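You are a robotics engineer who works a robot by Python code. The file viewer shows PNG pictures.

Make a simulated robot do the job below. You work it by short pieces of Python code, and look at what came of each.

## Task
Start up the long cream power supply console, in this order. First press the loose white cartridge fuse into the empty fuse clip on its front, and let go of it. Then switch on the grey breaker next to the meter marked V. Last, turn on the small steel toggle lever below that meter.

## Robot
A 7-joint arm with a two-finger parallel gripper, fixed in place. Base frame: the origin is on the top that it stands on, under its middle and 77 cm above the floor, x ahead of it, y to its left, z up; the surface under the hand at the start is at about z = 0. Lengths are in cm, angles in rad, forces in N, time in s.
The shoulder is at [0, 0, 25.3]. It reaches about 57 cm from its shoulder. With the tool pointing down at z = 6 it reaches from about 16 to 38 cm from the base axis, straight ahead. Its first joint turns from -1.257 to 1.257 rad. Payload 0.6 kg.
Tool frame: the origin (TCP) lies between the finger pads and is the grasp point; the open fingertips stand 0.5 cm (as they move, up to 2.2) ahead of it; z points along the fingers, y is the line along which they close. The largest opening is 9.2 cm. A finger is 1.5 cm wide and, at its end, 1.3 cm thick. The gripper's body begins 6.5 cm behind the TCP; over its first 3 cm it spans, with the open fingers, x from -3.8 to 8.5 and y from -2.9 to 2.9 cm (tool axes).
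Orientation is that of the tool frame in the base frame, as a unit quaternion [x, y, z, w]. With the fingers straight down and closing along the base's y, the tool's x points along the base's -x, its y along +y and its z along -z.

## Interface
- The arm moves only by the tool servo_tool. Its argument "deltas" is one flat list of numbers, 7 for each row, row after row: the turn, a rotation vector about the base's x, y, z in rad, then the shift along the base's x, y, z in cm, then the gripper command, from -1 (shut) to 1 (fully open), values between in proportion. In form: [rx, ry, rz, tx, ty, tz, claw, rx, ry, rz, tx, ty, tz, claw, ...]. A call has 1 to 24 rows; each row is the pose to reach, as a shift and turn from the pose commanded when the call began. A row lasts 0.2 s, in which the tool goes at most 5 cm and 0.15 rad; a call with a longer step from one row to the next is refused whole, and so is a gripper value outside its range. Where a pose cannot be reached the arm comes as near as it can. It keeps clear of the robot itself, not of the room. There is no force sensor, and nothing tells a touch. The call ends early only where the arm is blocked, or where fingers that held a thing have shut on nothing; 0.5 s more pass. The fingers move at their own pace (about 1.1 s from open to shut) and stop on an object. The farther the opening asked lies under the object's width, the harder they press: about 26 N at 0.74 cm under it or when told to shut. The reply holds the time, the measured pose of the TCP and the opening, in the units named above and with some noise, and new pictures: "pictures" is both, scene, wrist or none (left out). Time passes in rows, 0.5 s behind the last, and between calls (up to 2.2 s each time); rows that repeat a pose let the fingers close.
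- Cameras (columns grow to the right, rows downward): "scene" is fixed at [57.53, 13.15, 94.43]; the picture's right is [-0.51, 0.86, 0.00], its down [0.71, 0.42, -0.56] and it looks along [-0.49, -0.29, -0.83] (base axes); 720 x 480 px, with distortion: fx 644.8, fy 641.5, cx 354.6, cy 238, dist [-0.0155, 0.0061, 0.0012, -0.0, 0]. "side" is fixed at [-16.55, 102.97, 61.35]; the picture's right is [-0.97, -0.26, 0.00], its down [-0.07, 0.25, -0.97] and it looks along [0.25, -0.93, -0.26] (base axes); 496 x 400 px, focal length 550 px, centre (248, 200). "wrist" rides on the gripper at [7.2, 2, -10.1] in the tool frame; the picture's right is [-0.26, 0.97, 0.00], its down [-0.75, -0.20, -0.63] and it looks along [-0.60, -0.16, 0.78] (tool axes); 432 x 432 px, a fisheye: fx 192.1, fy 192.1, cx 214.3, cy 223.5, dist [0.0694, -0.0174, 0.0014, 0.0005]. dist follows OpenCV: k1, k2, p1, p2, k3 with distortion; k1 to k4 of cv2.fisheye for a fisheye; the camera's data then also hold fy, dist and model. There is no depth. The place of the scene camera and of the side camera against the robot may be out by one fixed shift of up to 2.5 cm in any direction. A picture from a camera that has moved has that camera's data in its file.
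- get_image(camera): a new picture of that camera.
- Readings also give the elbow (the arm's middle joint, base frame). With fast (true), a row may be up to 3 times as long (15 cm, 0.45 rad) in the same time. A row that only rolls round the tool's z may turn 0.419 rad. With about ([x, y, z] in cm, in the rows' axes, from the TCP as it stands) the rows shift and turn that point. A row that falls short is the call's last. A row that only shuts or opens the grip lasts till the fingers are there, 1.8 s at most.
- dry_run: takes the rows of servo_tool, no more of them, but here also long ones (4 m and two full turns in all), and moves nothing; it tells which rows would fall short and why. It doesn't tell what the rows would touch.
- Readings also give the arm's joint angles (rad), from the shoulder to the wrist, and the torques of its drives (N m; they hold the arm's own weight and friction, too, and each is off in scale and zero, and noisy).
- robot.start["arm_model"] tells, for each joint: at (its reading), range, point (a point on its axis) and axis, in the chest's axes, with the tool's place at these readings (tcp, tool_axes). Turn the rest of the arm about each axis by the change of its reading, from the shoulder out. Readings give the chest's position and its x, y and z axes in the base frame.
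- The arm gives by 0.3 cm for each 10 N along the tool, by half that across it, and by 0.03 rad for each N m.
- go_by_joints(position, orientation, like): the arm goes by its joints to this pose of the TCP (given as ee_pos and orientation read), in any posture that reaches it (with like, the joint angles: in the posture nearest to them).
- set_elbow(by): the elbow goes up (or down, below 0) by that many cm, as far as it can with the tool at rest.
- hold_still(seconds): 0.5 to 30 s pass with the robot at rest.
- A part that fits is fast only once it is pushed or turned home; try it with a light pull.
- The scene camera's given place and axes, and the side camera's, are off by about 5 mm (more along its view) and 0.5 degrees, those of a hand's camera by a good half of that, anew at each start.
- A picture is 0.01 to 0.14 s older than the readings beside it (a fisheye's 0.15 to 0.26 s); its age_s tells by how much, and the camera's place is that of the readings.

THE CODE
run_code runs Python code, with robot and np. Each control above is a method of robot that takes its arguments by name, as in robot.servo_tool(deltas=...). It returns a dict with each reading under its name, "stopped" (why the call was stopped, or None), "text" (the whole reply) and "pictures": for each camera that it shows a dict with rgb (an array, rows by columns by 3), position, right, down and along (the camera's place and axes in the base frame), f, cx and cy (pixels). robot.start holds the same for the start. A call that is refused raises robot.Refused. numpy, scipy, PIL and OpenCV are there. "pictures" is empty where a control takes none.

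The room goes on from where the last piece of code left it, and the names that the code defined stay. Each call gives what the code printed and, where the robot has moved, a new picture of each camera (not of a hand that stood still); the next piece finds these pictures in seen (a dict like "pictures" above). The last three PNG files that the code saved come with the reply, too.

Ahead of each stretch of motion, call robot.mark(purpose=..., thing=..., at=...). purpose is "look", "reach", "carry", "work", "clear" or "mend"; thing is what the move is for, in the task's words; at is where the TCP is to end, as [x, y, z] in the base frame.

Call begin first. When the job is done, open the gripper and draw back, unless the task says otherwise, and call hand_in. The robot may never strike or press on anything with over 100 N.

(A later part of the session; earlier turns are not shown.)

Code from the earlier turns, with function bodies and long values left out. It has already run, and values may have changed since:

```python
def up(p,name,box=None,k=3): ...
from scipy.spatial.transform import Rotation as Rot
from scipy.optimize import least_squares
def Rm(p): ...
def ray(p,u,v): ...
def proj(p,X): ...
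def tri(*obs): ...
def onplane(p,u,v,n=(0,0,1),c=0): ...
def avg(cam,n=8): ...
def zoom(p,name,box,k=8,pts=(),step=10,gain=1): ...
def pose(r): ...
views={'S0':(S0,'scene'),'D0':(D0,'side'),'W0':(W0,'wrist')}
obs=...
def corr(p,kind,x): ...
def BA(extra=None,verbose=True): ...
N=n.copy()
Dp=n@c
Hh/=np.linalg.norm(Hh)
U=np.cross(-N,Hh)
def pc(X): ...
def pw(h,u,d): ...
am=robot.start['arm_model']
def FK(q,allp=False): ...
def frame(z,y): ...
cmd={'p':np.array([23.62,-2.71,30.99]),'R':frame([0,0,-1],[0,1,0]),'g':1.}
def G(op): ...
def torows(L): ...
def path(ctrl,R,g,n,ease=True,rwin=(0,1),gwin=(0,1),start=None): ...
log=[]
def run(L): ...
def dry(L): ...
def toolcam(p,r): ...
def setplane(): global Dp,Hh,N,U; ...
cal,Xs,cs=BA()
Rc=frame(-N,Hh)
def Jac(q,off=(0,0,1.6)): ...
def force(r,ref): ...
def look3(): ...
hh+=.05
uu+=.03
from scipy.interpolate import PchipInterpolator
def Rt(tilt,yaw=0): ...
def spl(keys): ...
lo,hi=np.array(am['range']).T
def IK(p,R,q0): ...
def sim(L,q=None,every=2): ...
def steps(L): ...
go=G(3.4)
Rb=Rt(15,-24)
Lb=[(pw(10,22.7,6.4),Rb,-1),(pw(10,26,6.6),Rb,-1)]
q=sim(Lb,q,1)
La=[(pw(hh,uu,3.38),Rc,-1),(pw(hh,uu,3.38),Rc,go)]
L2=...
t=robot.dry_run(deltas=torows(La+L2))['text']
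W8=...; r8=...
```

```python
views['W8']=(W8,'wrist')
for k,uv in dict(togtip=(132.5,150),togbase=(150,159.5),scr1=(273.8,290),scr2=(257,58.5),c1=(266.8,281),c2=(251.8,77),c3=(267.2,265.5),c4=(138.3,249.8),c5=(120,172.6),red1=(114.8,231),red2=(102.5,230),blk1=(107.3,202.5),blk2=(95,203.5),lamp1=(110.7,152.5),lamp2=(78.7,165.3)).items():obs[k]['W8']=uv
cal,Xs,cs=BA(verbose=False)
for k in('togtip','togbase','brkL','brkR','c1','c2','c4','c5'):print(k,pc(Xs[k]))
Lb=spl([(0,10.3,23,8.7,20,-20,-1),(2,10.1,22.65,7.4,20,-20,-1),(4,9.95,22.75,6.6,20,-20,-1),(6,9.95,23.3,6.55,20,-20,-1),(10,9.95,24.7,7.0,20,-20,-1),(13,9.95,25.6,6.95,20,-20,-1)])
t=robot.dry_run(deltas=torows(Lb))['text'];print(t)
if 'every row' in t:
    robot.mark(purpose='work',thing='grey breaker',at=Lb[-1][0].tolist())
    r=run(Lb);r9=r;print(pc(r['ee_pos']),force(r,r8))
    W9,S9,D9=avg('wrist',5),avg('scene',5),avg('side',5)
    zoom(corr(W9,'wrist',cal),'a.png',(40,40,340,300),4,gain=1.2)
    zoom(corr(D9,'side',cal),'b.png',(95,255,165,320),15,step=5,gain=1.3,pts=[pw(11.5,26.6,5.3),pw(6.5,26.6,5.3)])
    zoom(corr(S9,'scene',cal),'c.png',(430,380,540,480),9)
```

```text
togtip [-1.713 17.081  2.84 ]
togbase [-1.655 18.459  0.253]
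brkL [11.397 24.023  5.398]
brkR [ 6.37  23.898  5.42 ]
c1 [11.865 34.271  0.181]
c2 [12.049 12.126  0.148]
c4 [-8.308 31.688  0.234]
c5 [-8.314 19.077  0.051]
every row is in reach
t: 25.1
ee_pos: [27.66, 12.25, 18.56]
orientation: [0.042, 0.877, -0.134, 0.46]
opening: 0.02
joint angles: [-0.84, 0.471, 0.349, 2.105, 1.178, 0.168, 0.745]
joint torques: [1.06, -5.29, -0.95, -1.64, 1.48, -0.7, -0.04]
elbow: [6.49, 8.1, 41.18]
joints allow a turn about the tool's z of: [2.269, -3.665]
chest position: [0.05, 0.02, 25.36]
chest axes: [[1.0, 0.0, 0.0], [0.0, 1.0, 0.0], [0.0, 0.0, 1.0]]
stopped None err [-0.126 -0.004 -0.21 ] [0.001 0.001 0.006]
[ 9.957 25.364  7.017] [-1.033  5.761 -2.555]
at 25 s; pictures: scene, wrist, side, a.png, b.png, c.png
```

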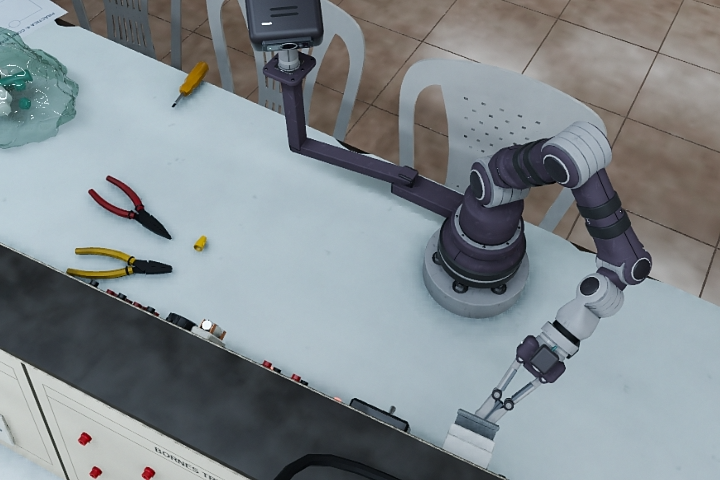

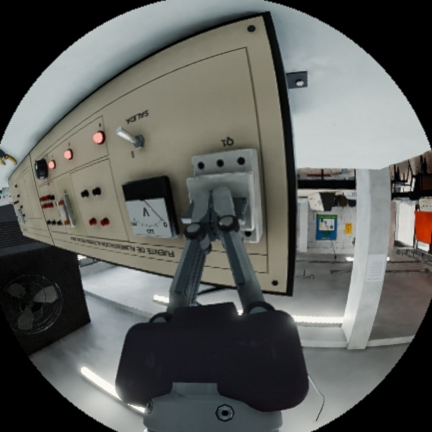

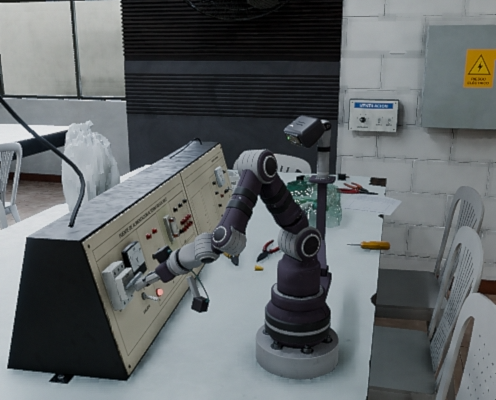

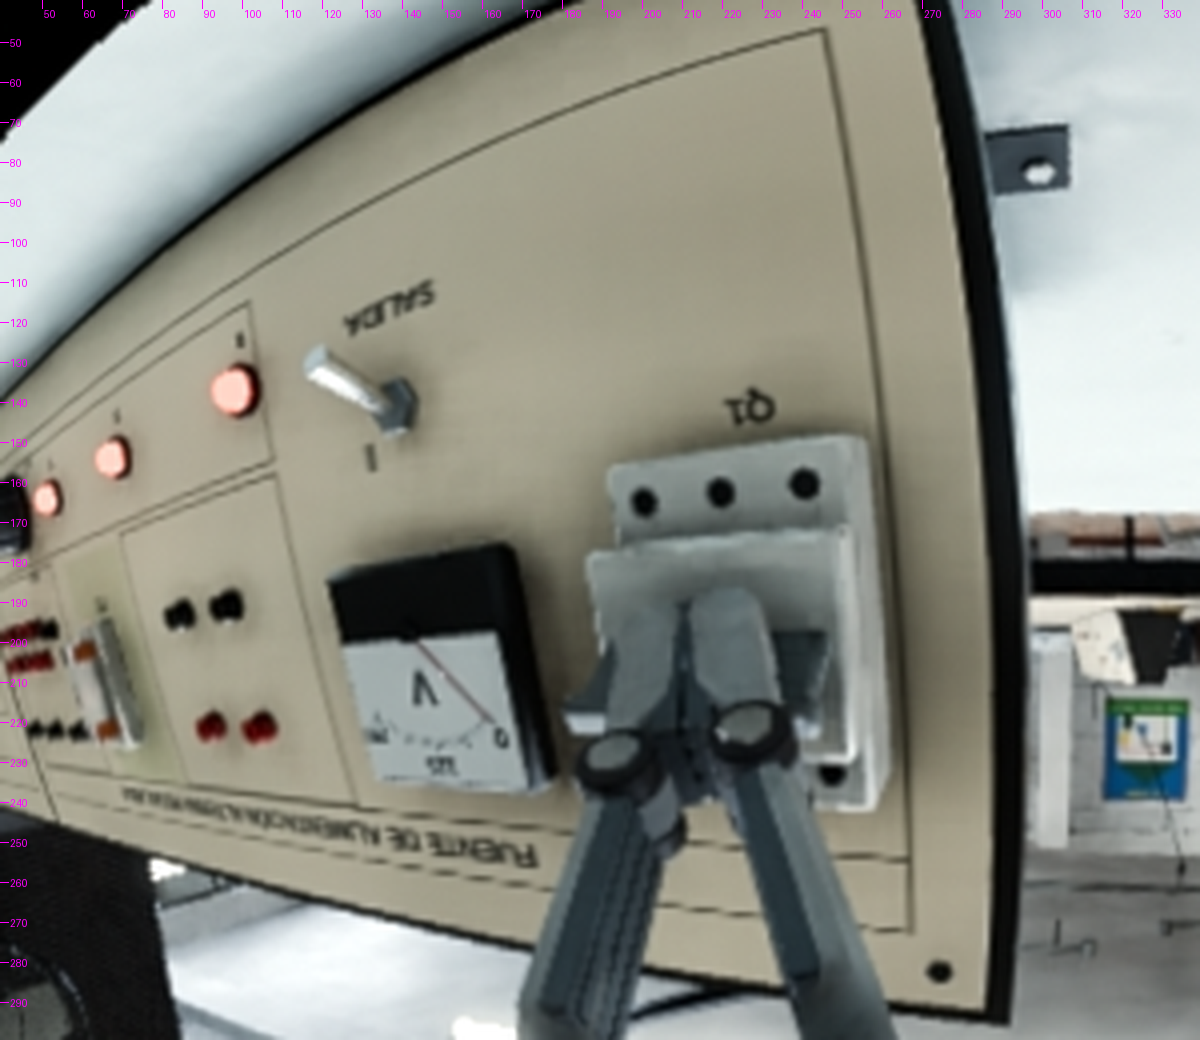

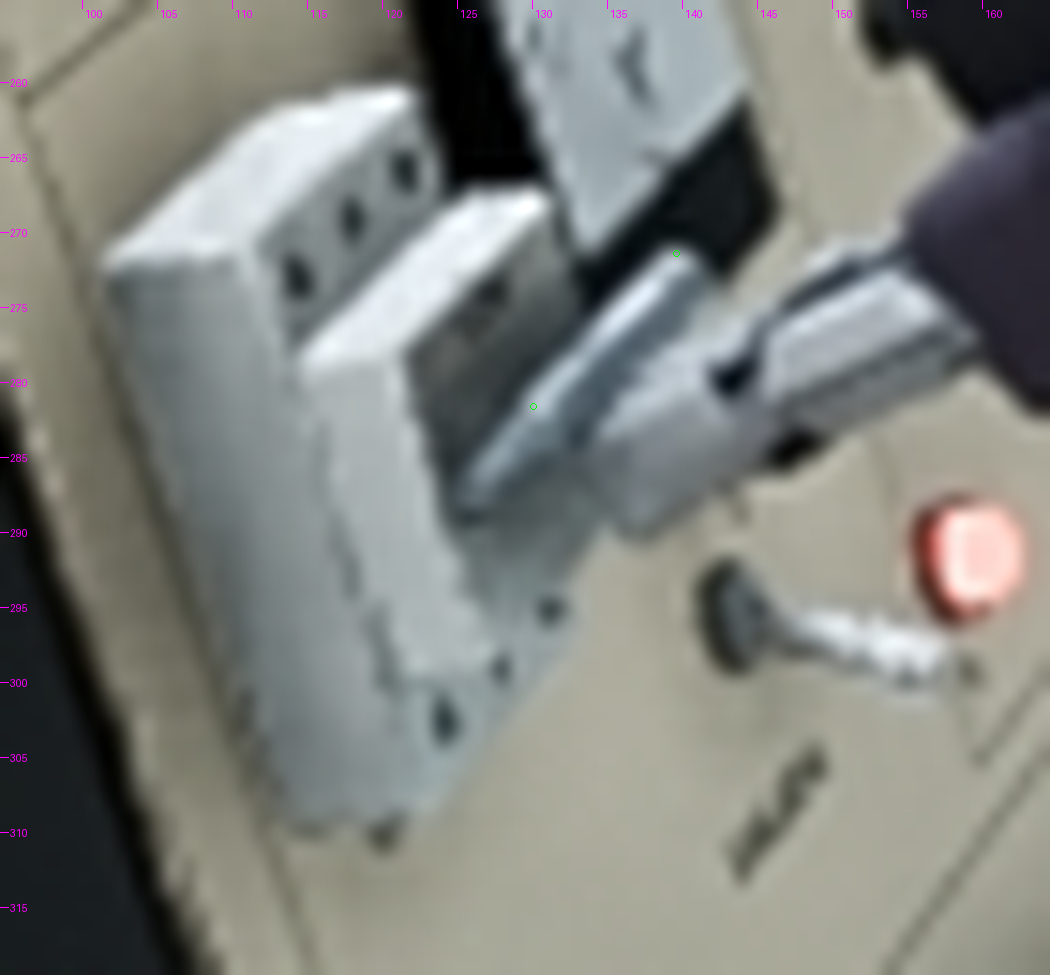

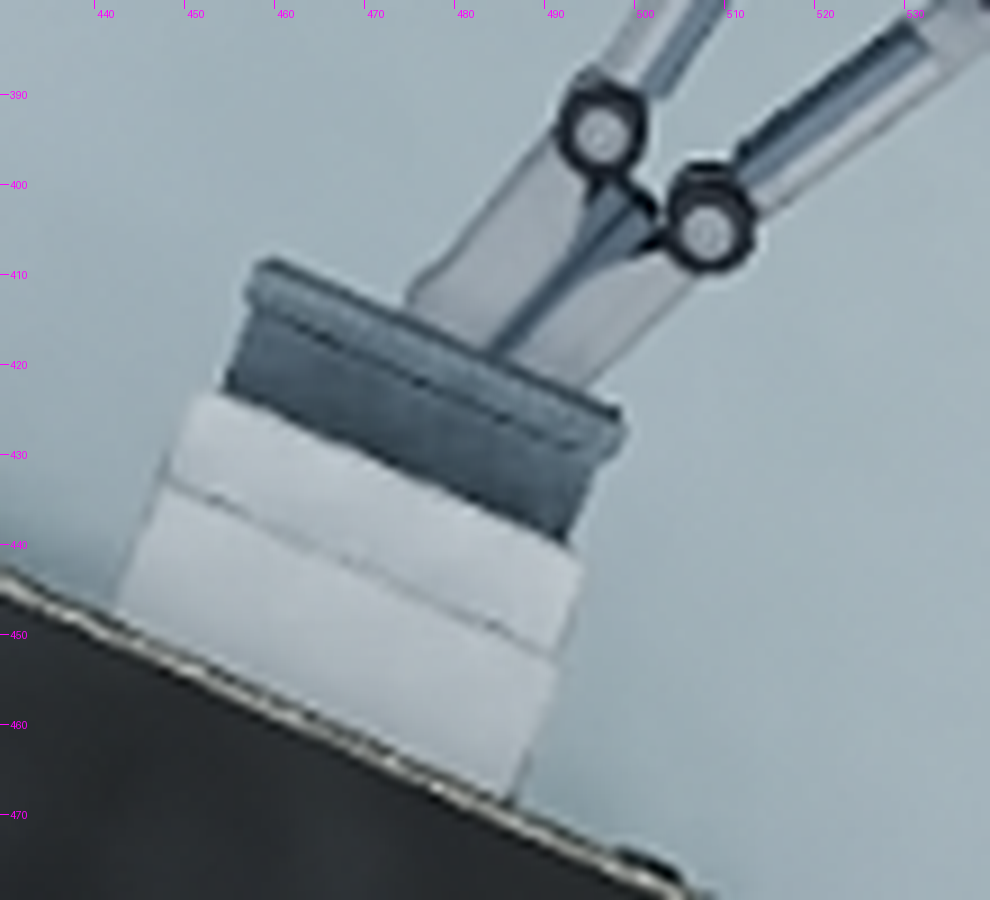

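```python
w9,s9,d9=corr(W9,'wrist',cal),corr(S9,'scene',cal),corr(D9,'side',cal)
for o in[((w9,181,219.5),(s9,458.3,409.5),(d9,140.5,272.3)),((w9,244,221.5),(s9,498.7,427),(d9,130.7,282.7))]:
    X,e=tri(*o);print(pc(X),e)
for o in[((cs['W8'],188.5,214),(cs['S0'],458,410.5),(cs['D0'],144.3,283)),((cs['W8'],250,216),(cs['S0'],497.3,428),(cs['D0'],135,293.5))]:
    X,e=tri(*o);print(pc(X),e)
for uv in[(249,171),(186.5,177.5),(251,229)]:print('nose',pc(onplane(w9,*uv,N,Dp+3.45)))
for uv in[(240.7,160.3),(247.5,232.5)]:print('screw',pc(onplane(w9,*uv,N,Dp+2.0)))
print('root',pc(onplane(w9,246,197.3,N,Dp+3.45)))
X,e=tri((w9,119,130),(cs['W8'],132.5,150),(cs['S0'],392.5,407.5),(cs['D0'],156.3,298.5));print('tog',pc(X),e,pc(onplane(w9,119,130,N,Dp+2.9)),pc(onplane(w9,137.5,141,N,Dp+.4)))
zoom(w9,'a.png',(165,140,275,250),9,gain=1.3)
```

```text
[ 6.231 26.353  5.314] [0.24, 0.2, 0.07]
[11.323 26.445  5.286] [0.19, 0.09, 0.14]
[ 6.293 24.017  5.38 ] [0.14, 0.13, 0.04]
[11.511 24.177  5.379] [0.17, 0.15, 0.14]
nose [11.427 23.304  3.45 ]
nose [ 5.977 23.325  3.45 ]
nose [11.179 27.933  3.45 ]
screw [10.466 22.492  2.   ]
screw [10.441 28.884  2.   ]
root [10.992 25.301  3.45 ]
tog [-1.752 17.143  2.893] [0.16, 0.1, 0.11, 0.08] [-1.981 17.122  2.9  ] [-1.917 18.456  0.4  ]
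at 25 s; pictures: a.png
```

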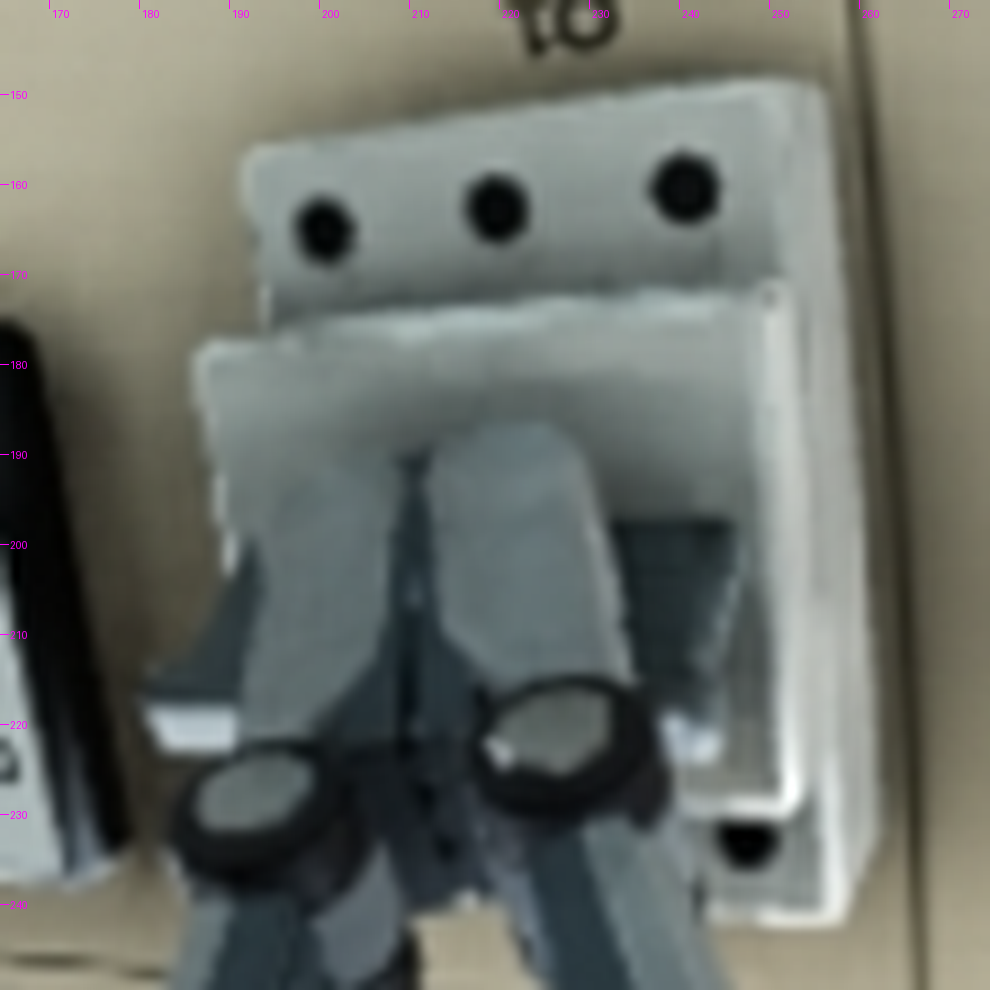

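```python
Lt=spl([(0,9.95,25.6,6.95,20,-20,-1),(3,9.3,24.2,8.1,20,-21,-1),(7,4,18.8,7.8,20,-27,-1),(10,.2,16.1,5.9,20,-30,-1),(13,-1.25,15.8,4.05,20,-30,-1)])
t=robot.dry_run(deltas=torows(Lt+[(pw(-1.25,18.8,4.3),Rt(20,-30),-1)]))['text'];print(t,steps(Lt))
if 'every row' in t:
    robot.mark(purpose='reach',thing='small steel toggle lever',at=Lt[-1][0].tolist())
    r=run(Lt);r10=r;print(pc(r['ee_pos']))
    W10,S10,D10=avg('wrist',5),avg('scene',5),avg('side',5)
    pts=[pw(-1.8,17.12,2.9),pw(-1.8,18.45,.3)]
    zoom(corr(W10,'wrist',cal),'a.png',(130,130,330,300),6,gain=1.2,pts=pts)
    zoom(corr(D10,'side',cal),'b.png',(110,260,190,330),13,step=5,gain=1.3,pts=pts)
    zoom(corr(S10,'scene',cal),'c.png',(350,350,510,470),7,pts=pts)
```

```text
every row is in reach (np.float64(2.2692559480292753), 0.03181327466332893)
t: 28.0
ee_pos: [28.83, 1.0, 8.55]
orientation: [0.087, 0.862, -0.21, 0.453]
opening: 0.02
joint angles: [-0.665, 0.955, 0.136, 2.297, 1.164, -0.297, 1.185]
joint torques: [0.4, -3.46, -0.97, -0.35, 0.75, -0.08, -0.05]
elbow: [13.14, 10.39, 34.32]
joints allow a turn about the tool's z of: [1.745, -4.189]
chest position: [0.05, 0.02, 25.36]
chest axes: [[1.0, 0.0, 0.0], [0.0, 1.0, 0.0], [0.0, 0.0, 1.0]]
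stopped None err [-0.113 -0.111 -0.003] [ 0.005  0.001 -0.004]
[-1.351 15.766  4.166]
at 28 s; pictures: scene, wrist, side, a.png, b.png, c.png
```

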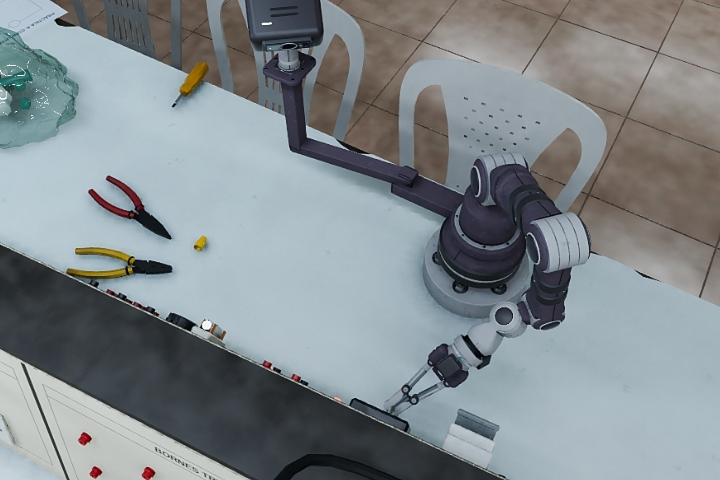

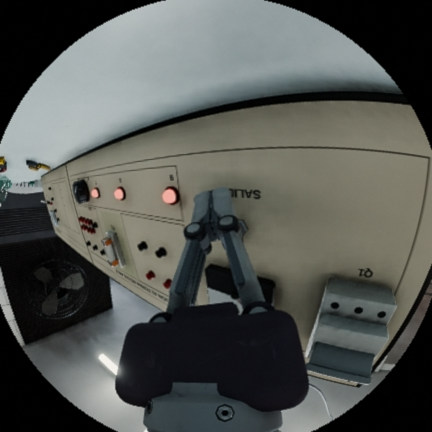

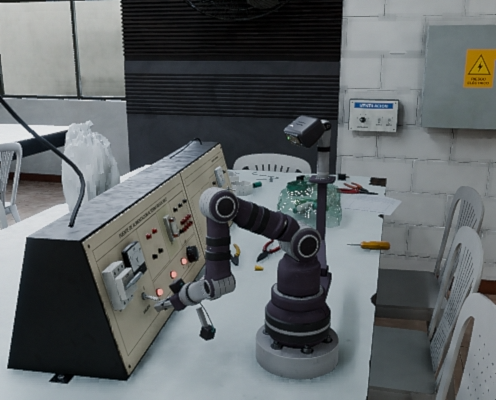

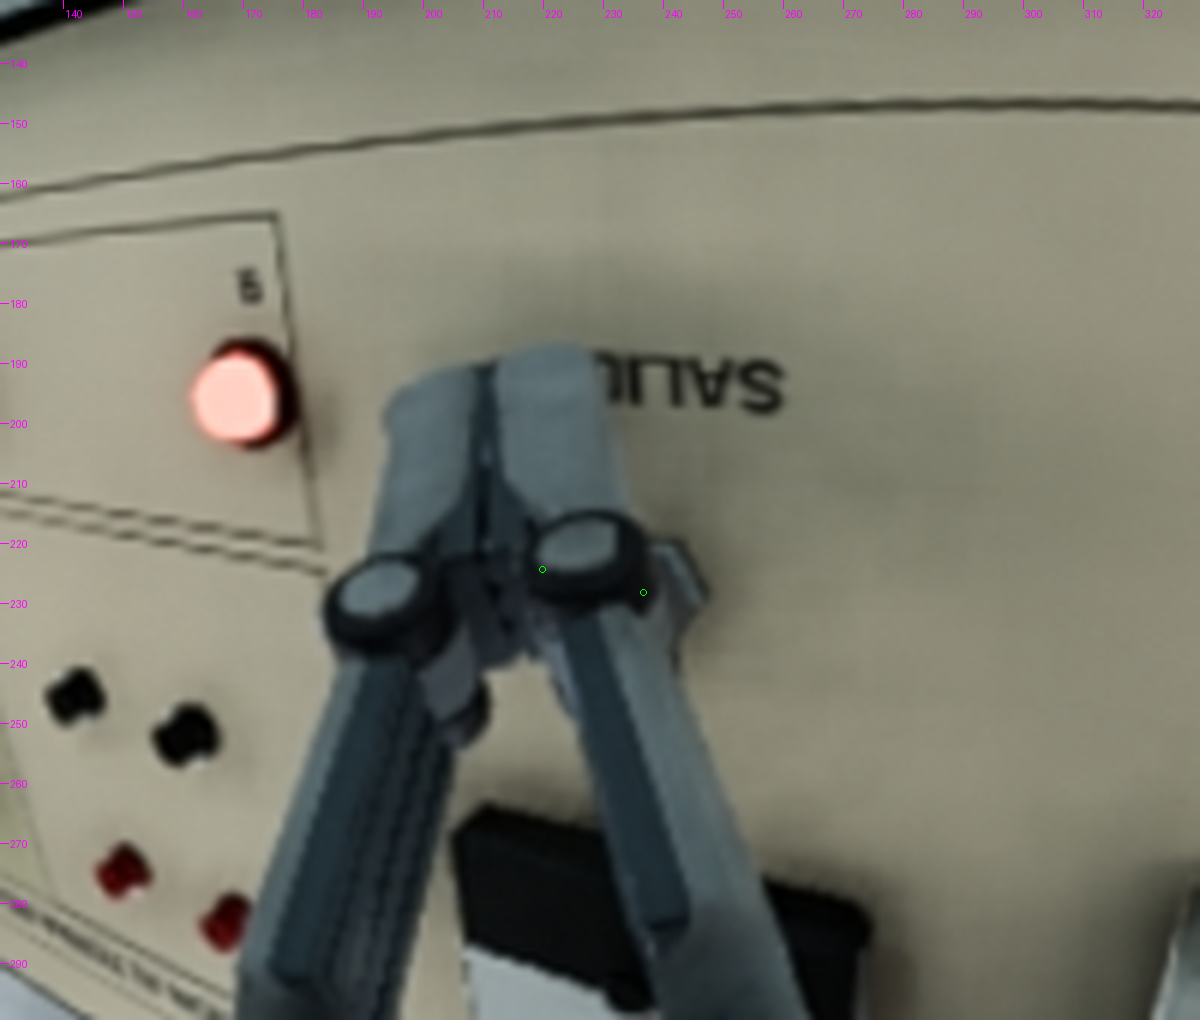

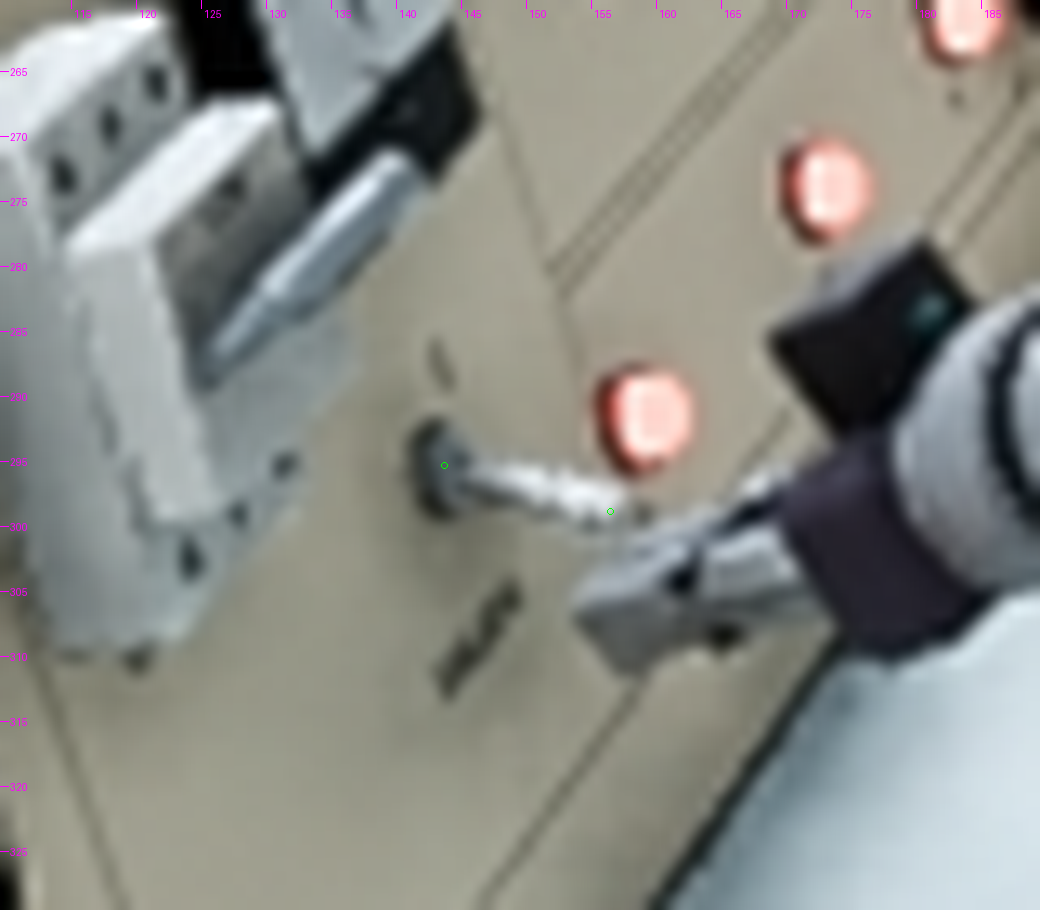

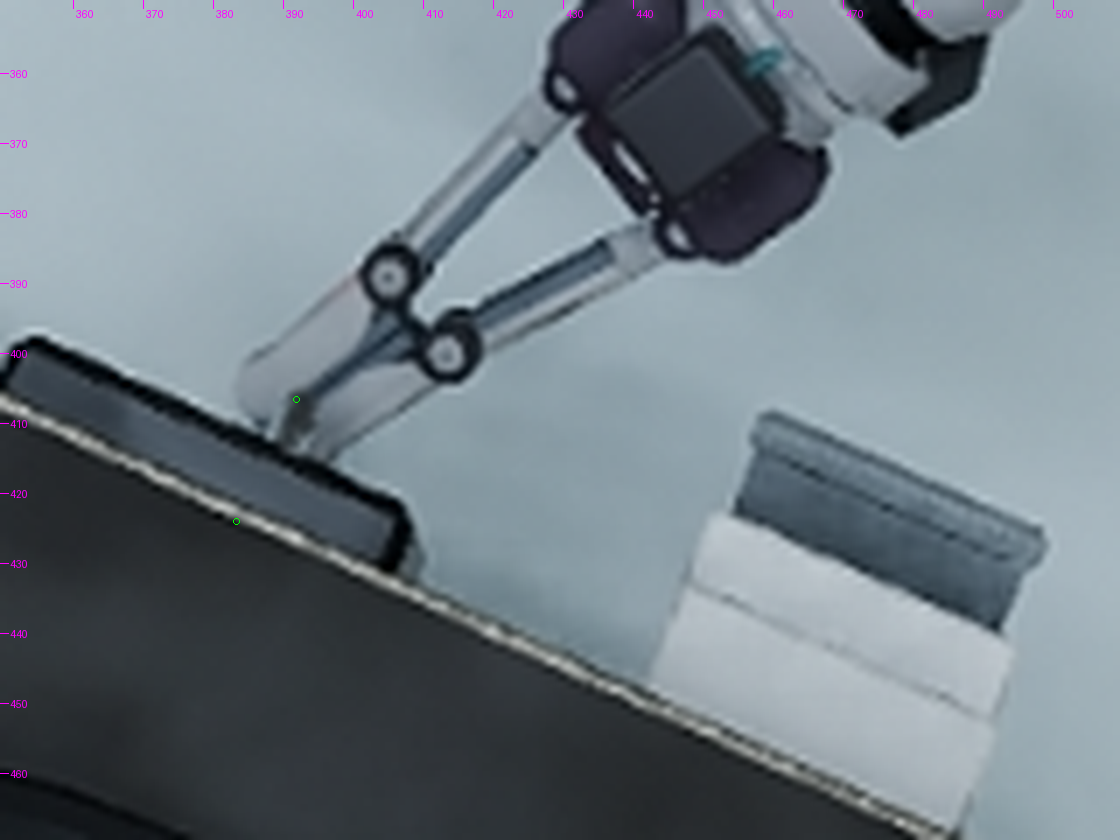

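```python
Lu=spl([(0,-1.25,15.8,4.05,20,-30,-1),(2,-1.2,16.5,3.85,20,-30,-1),(6,-1.2,17.9,4.15,20,-30,-1),(9,-1.2,18.75,4.15,20,-30,-1)])
robot.mark(purpose='work',thing='small steel toggle lever',at=Lu[-1][0].tolist())
r=run(Lu);r11=r;print(pc(r['ee_pos']),force(r,r10))
W11,S11,D11=avg('wrist',5),avg('scene',5),avg('side',5)
pts=[pw(-1.8,17.12,2.9),pw(-1.8,18.45,.3),pw(-1.8,19.78,2.9)]
zoom(corr(W11,'wrist',cal),'a.png',(130,130,330,320),6,gain=1.2,pts=pts)
zoom(corr(D11,'side',cal),'b.png',(110,235,190,315),13,step=5,gain=1.3,pts=pts)
zoom(corr(S11,'scene',cal),'c.png',(350,350,510,470),7,pts=pts)
```

```text
t: 30.3
ee_pos: [29.5, 1.23, 11.42]
orientation: [0.085, 0.863, -0.209, 0.453]
opening: 0.02
joint angles: [-0.632, 0.784, 0.147, 2.318, 1.119, -0.241, 1.038]
joint torques: [0.3, -4.19, -0.63, -0.58, 0.75, -0.04, -0.04]
elbow: [12.18, 9.03, 37.24]
joints allow a turn about the tool's z of: [1.92, -4.014]
chest position: [0.05, 0.02, 25.36]
chest axes: [[1.0, 0.0, 0.0], [0.0, 1.0, 0.0], [0.0, 0.0, 1.0]]
stopped None err [-0.109  0.015 -0.007] [0.006 0.003 0.001]
[-1.176 18.715  4.252] [1.252 1.687 1.473]
at 30 s; pictures: scene, wrist, side, a.png, b.png, c.png
```

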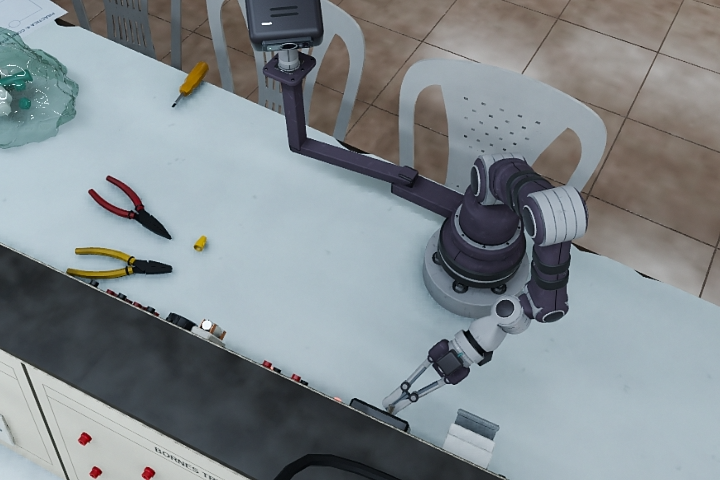

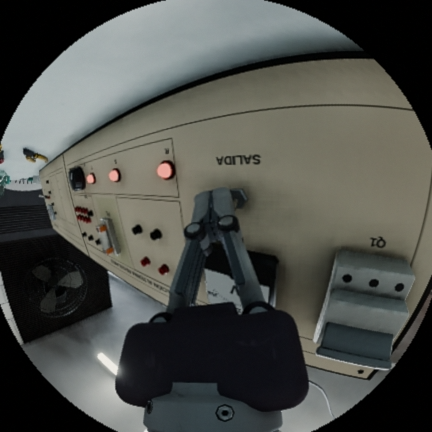

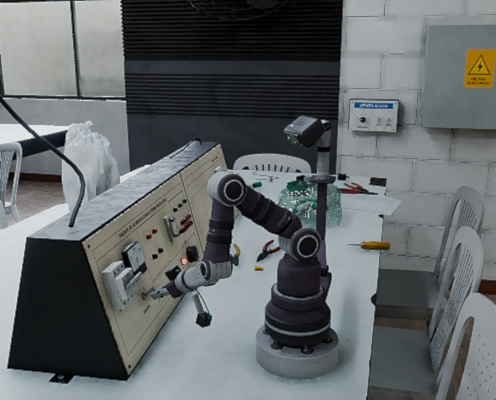

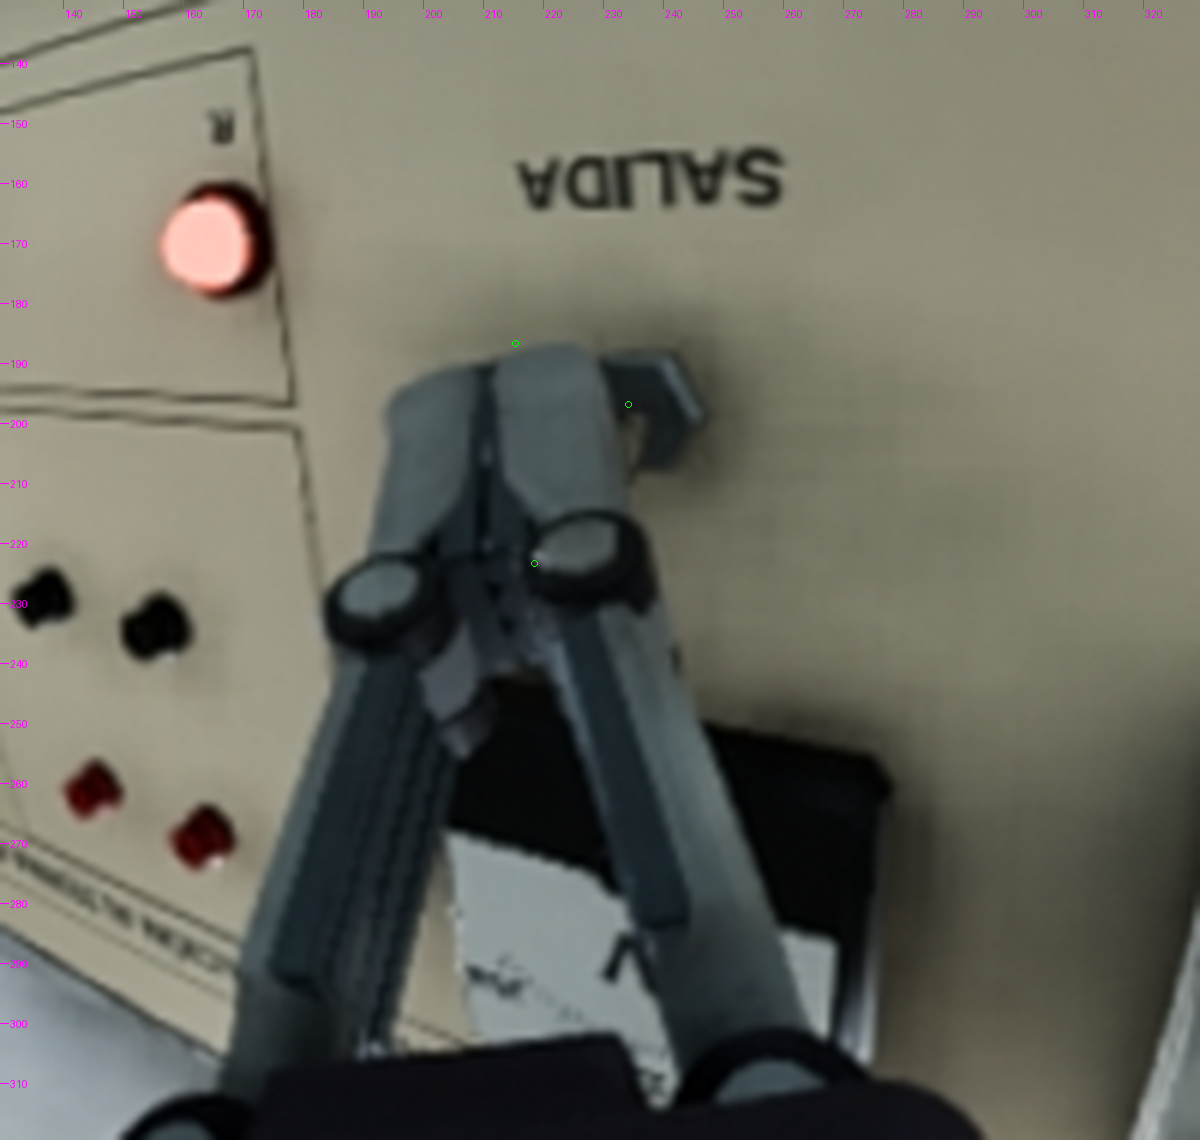

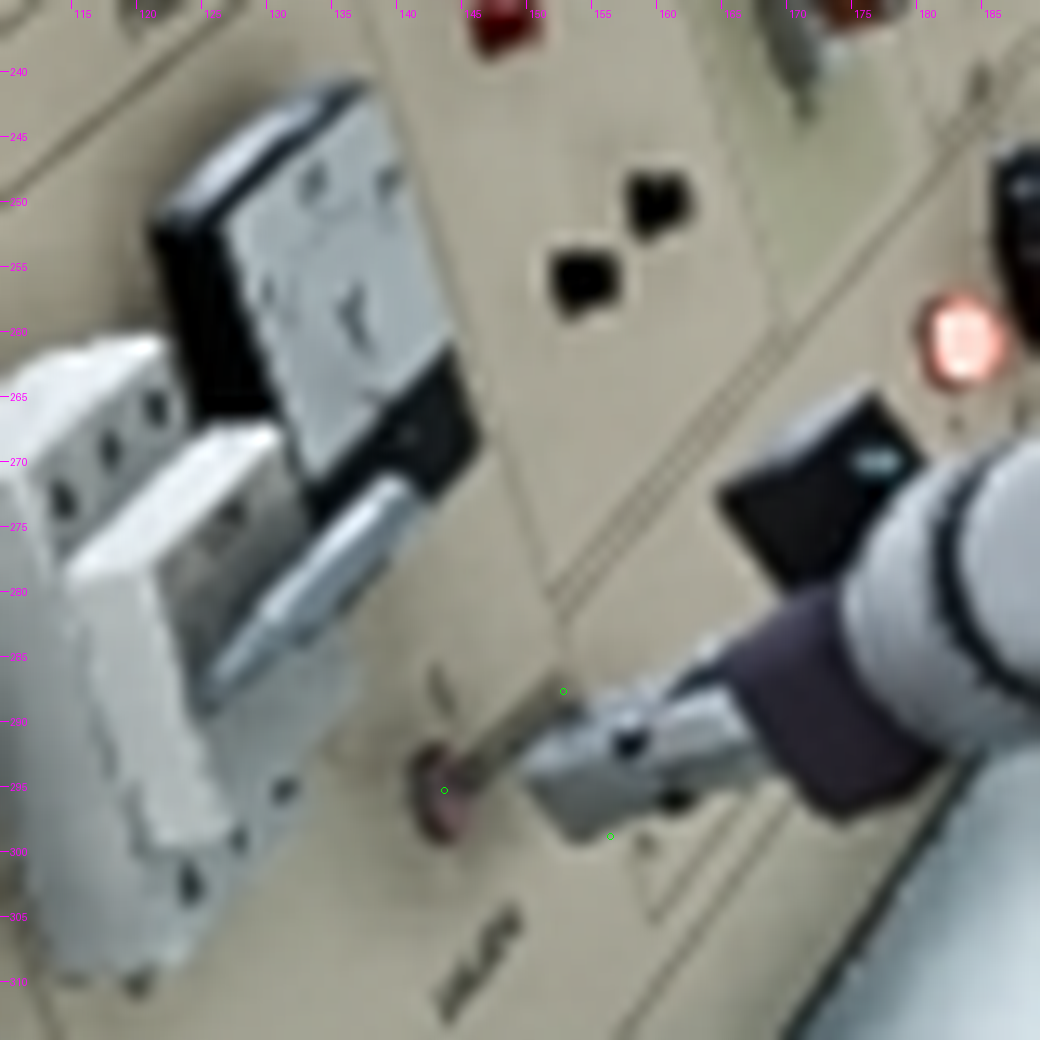

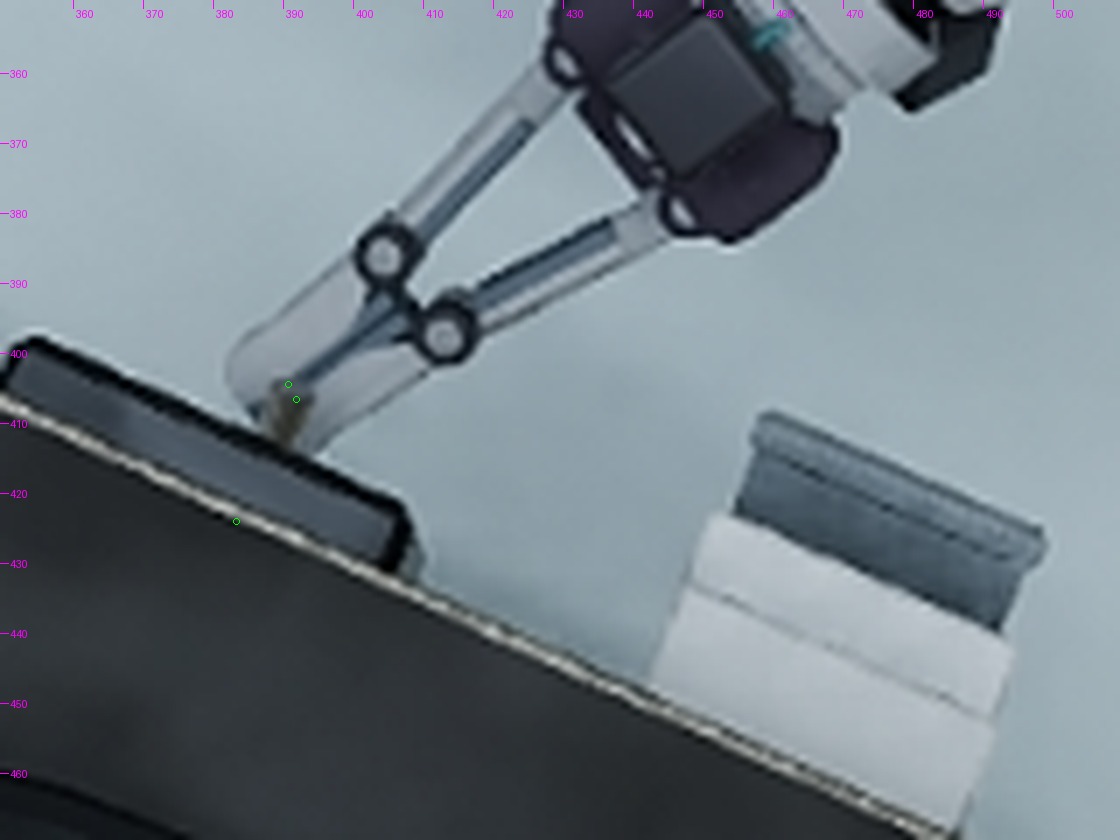

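```python
Le=spl([(0,-1.2,18.75,4.15,20,-30,-1),(3,.2,18.8,6.9,22,-30,-1),(7,1.8,20,11,34,-30,.3),(10,2.2,21,13,42,-30,1)])
t=robot.dry_run(deltas=torows(Le))['text'];print(t,steps(Le));sim(Le,every=3)
if 'every row' in t:
    robot.mark(purpose='clear',thing='small steel toggle lever',at=Le[-1][0].tolist())
    r=run(Le)
    W12,S12,D12=avg('wrist',5),avg('scene',5),avg('side',5)
    zoom(W12,'a.png',(60,130,380,340),4,gain=1.3)
    zoom(D12,'b.png',(90,195,220,325),8,gain=1.2)
    zoom(S12,'c.png',(150,270,520,480),4)
```

```text
every row is in reach (np.float64(1.2322962103218766), 0.06314845568339665)
0 [-0.67  0.77  0.17  2.35  1.14 -0.2   1.07] 0.0
3 [-0.74  0.65  0.25  2.44  1.14 -0.03  1.09] 0.0
6 [-0.73  0.39  0.33  2.45  1.03  0.25  0.85] 0.0
9 [-0.71  0.24  0.35  2.4   0.96  0.47  0.65] 0.0
t: 32.7
ee_pos: [21.36, 3.86, 15.77]
orientation: [0.034, 0.928, -0.237, 0.285]
opening: 9.18
joint angles: [-0.705, 0.246, 0.353, 2.403, 0.96, 0.466, 0.653]
joint torques: [0.28, -3.06, -0.36, -1.15, 0.53, -0.02, -0.06]
elbow: [4.44, 4.98, 43.1]
joints allow a turn about the tool's z of: [2.269, -3.665]
chest position: [0.05, 0.02, 25.36]
chest axes: [[1.0, 0.0, 0.0], [0.0, 1.0, 0.0], [0.0, 0.0, 1.0]]
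stopped None err [-0.041 -0.096 -0.136] [-0.001 -0.003  0.003]
at 33 s; pictures: scene, wrist, side, a.png, b.png, c.png
```

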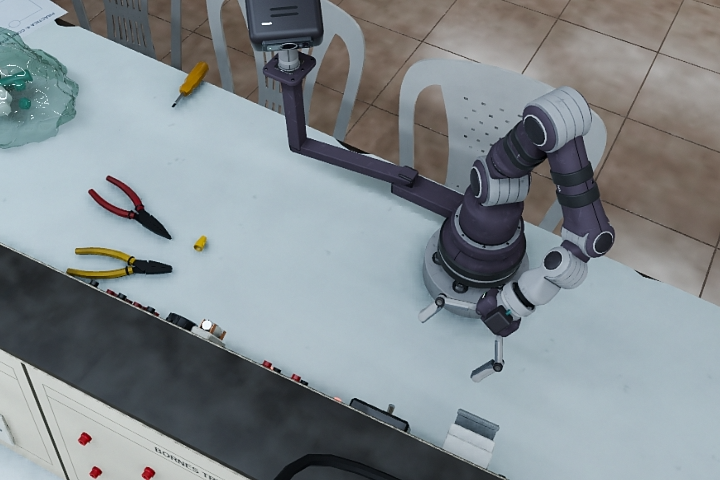

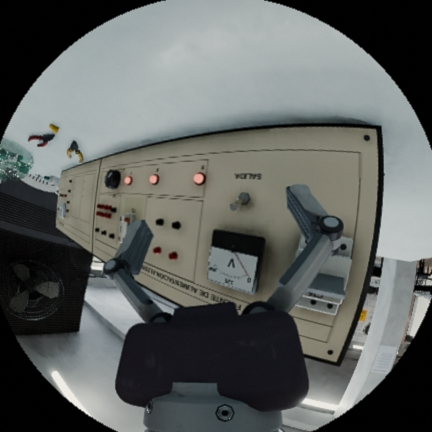

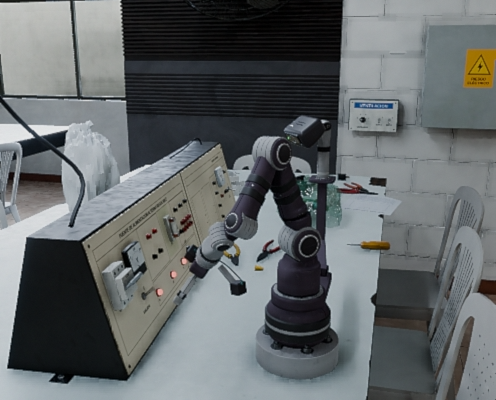

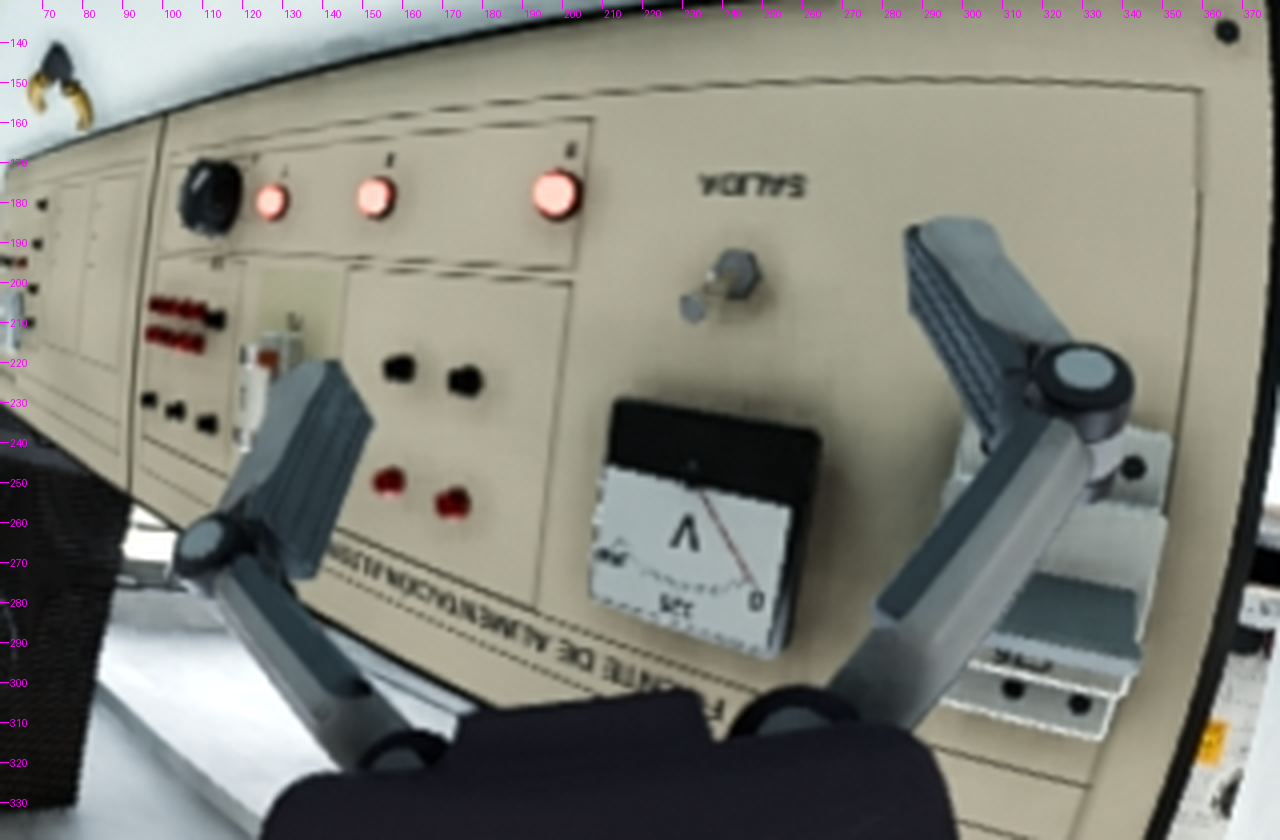

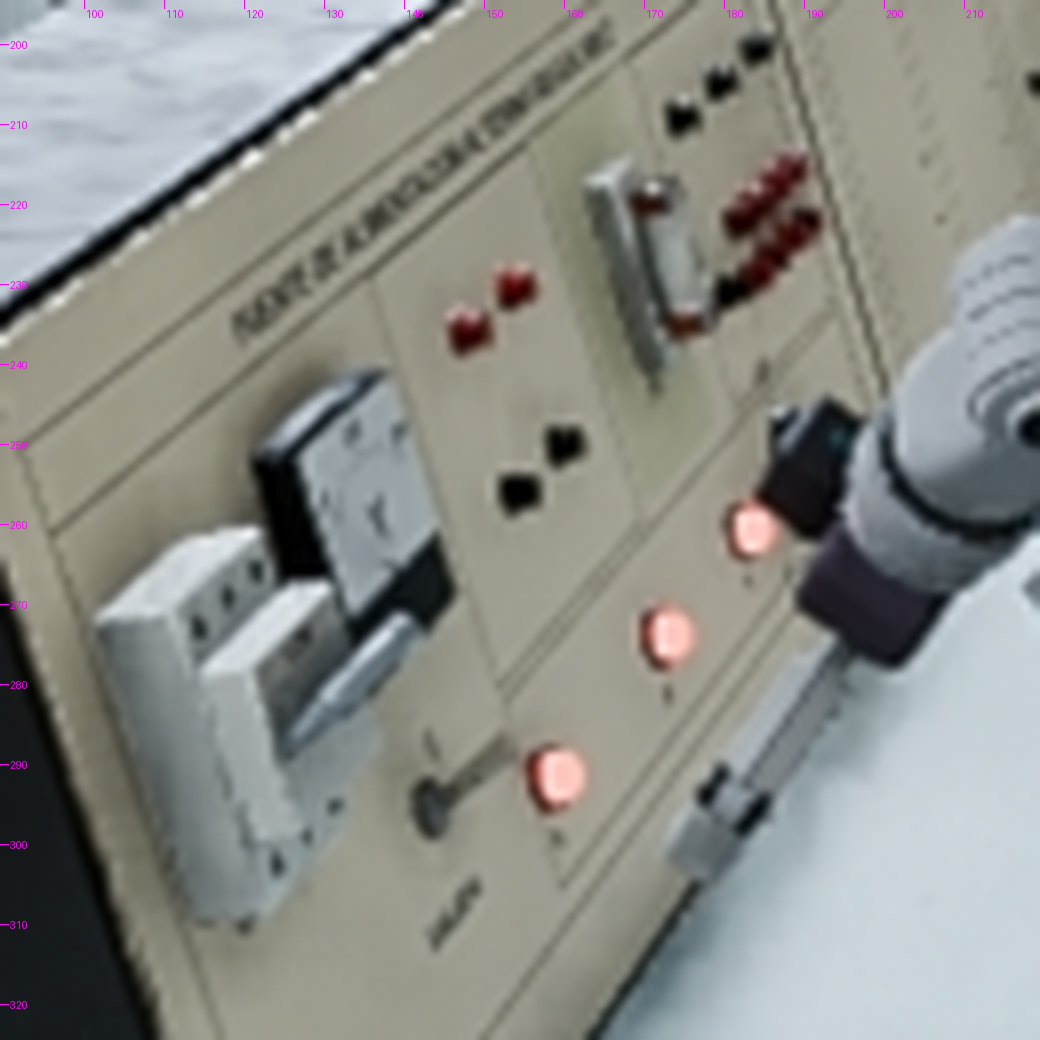

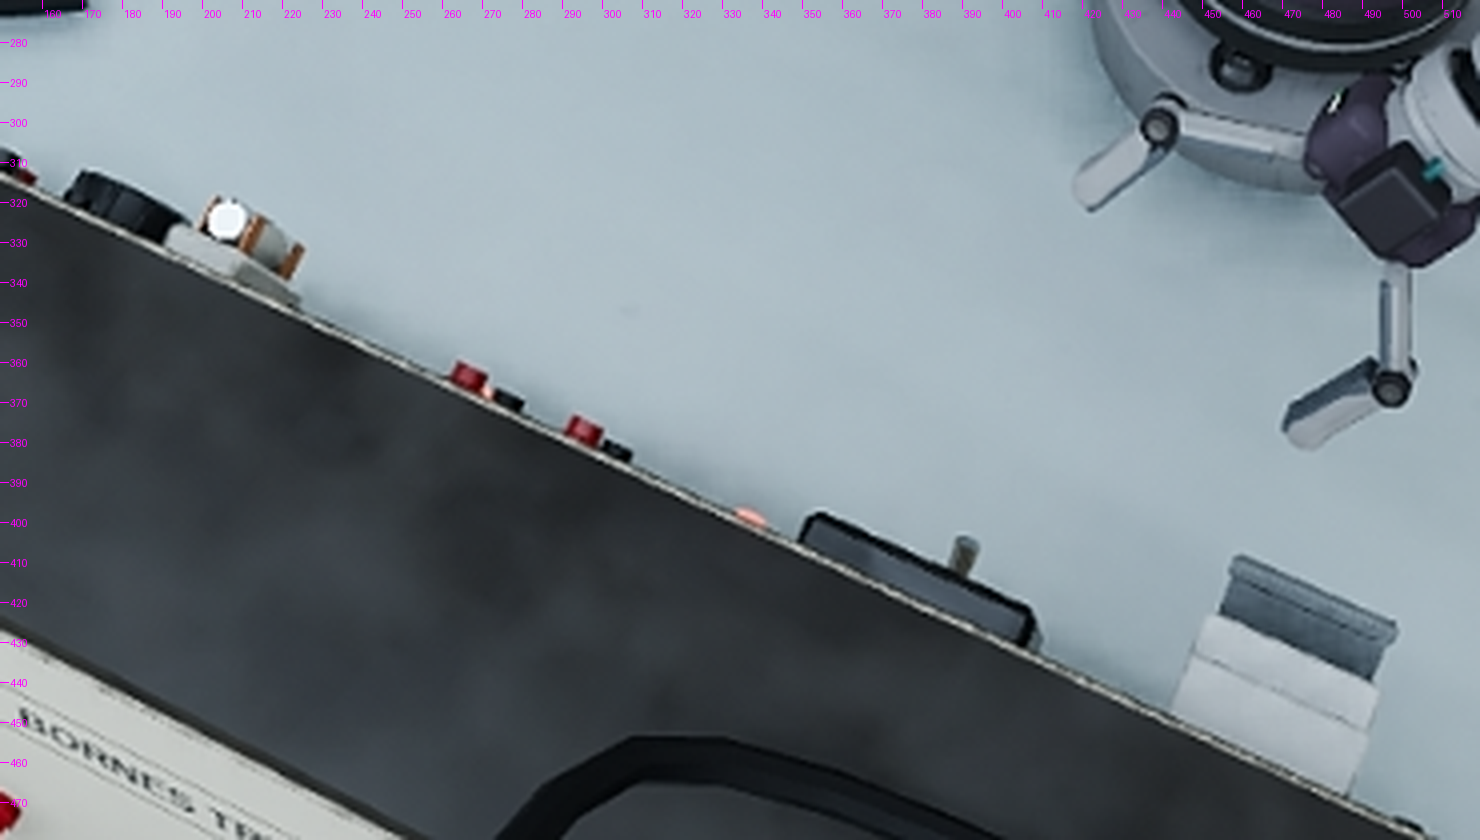

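Request:
hand_in()

```text
Handed in.
```

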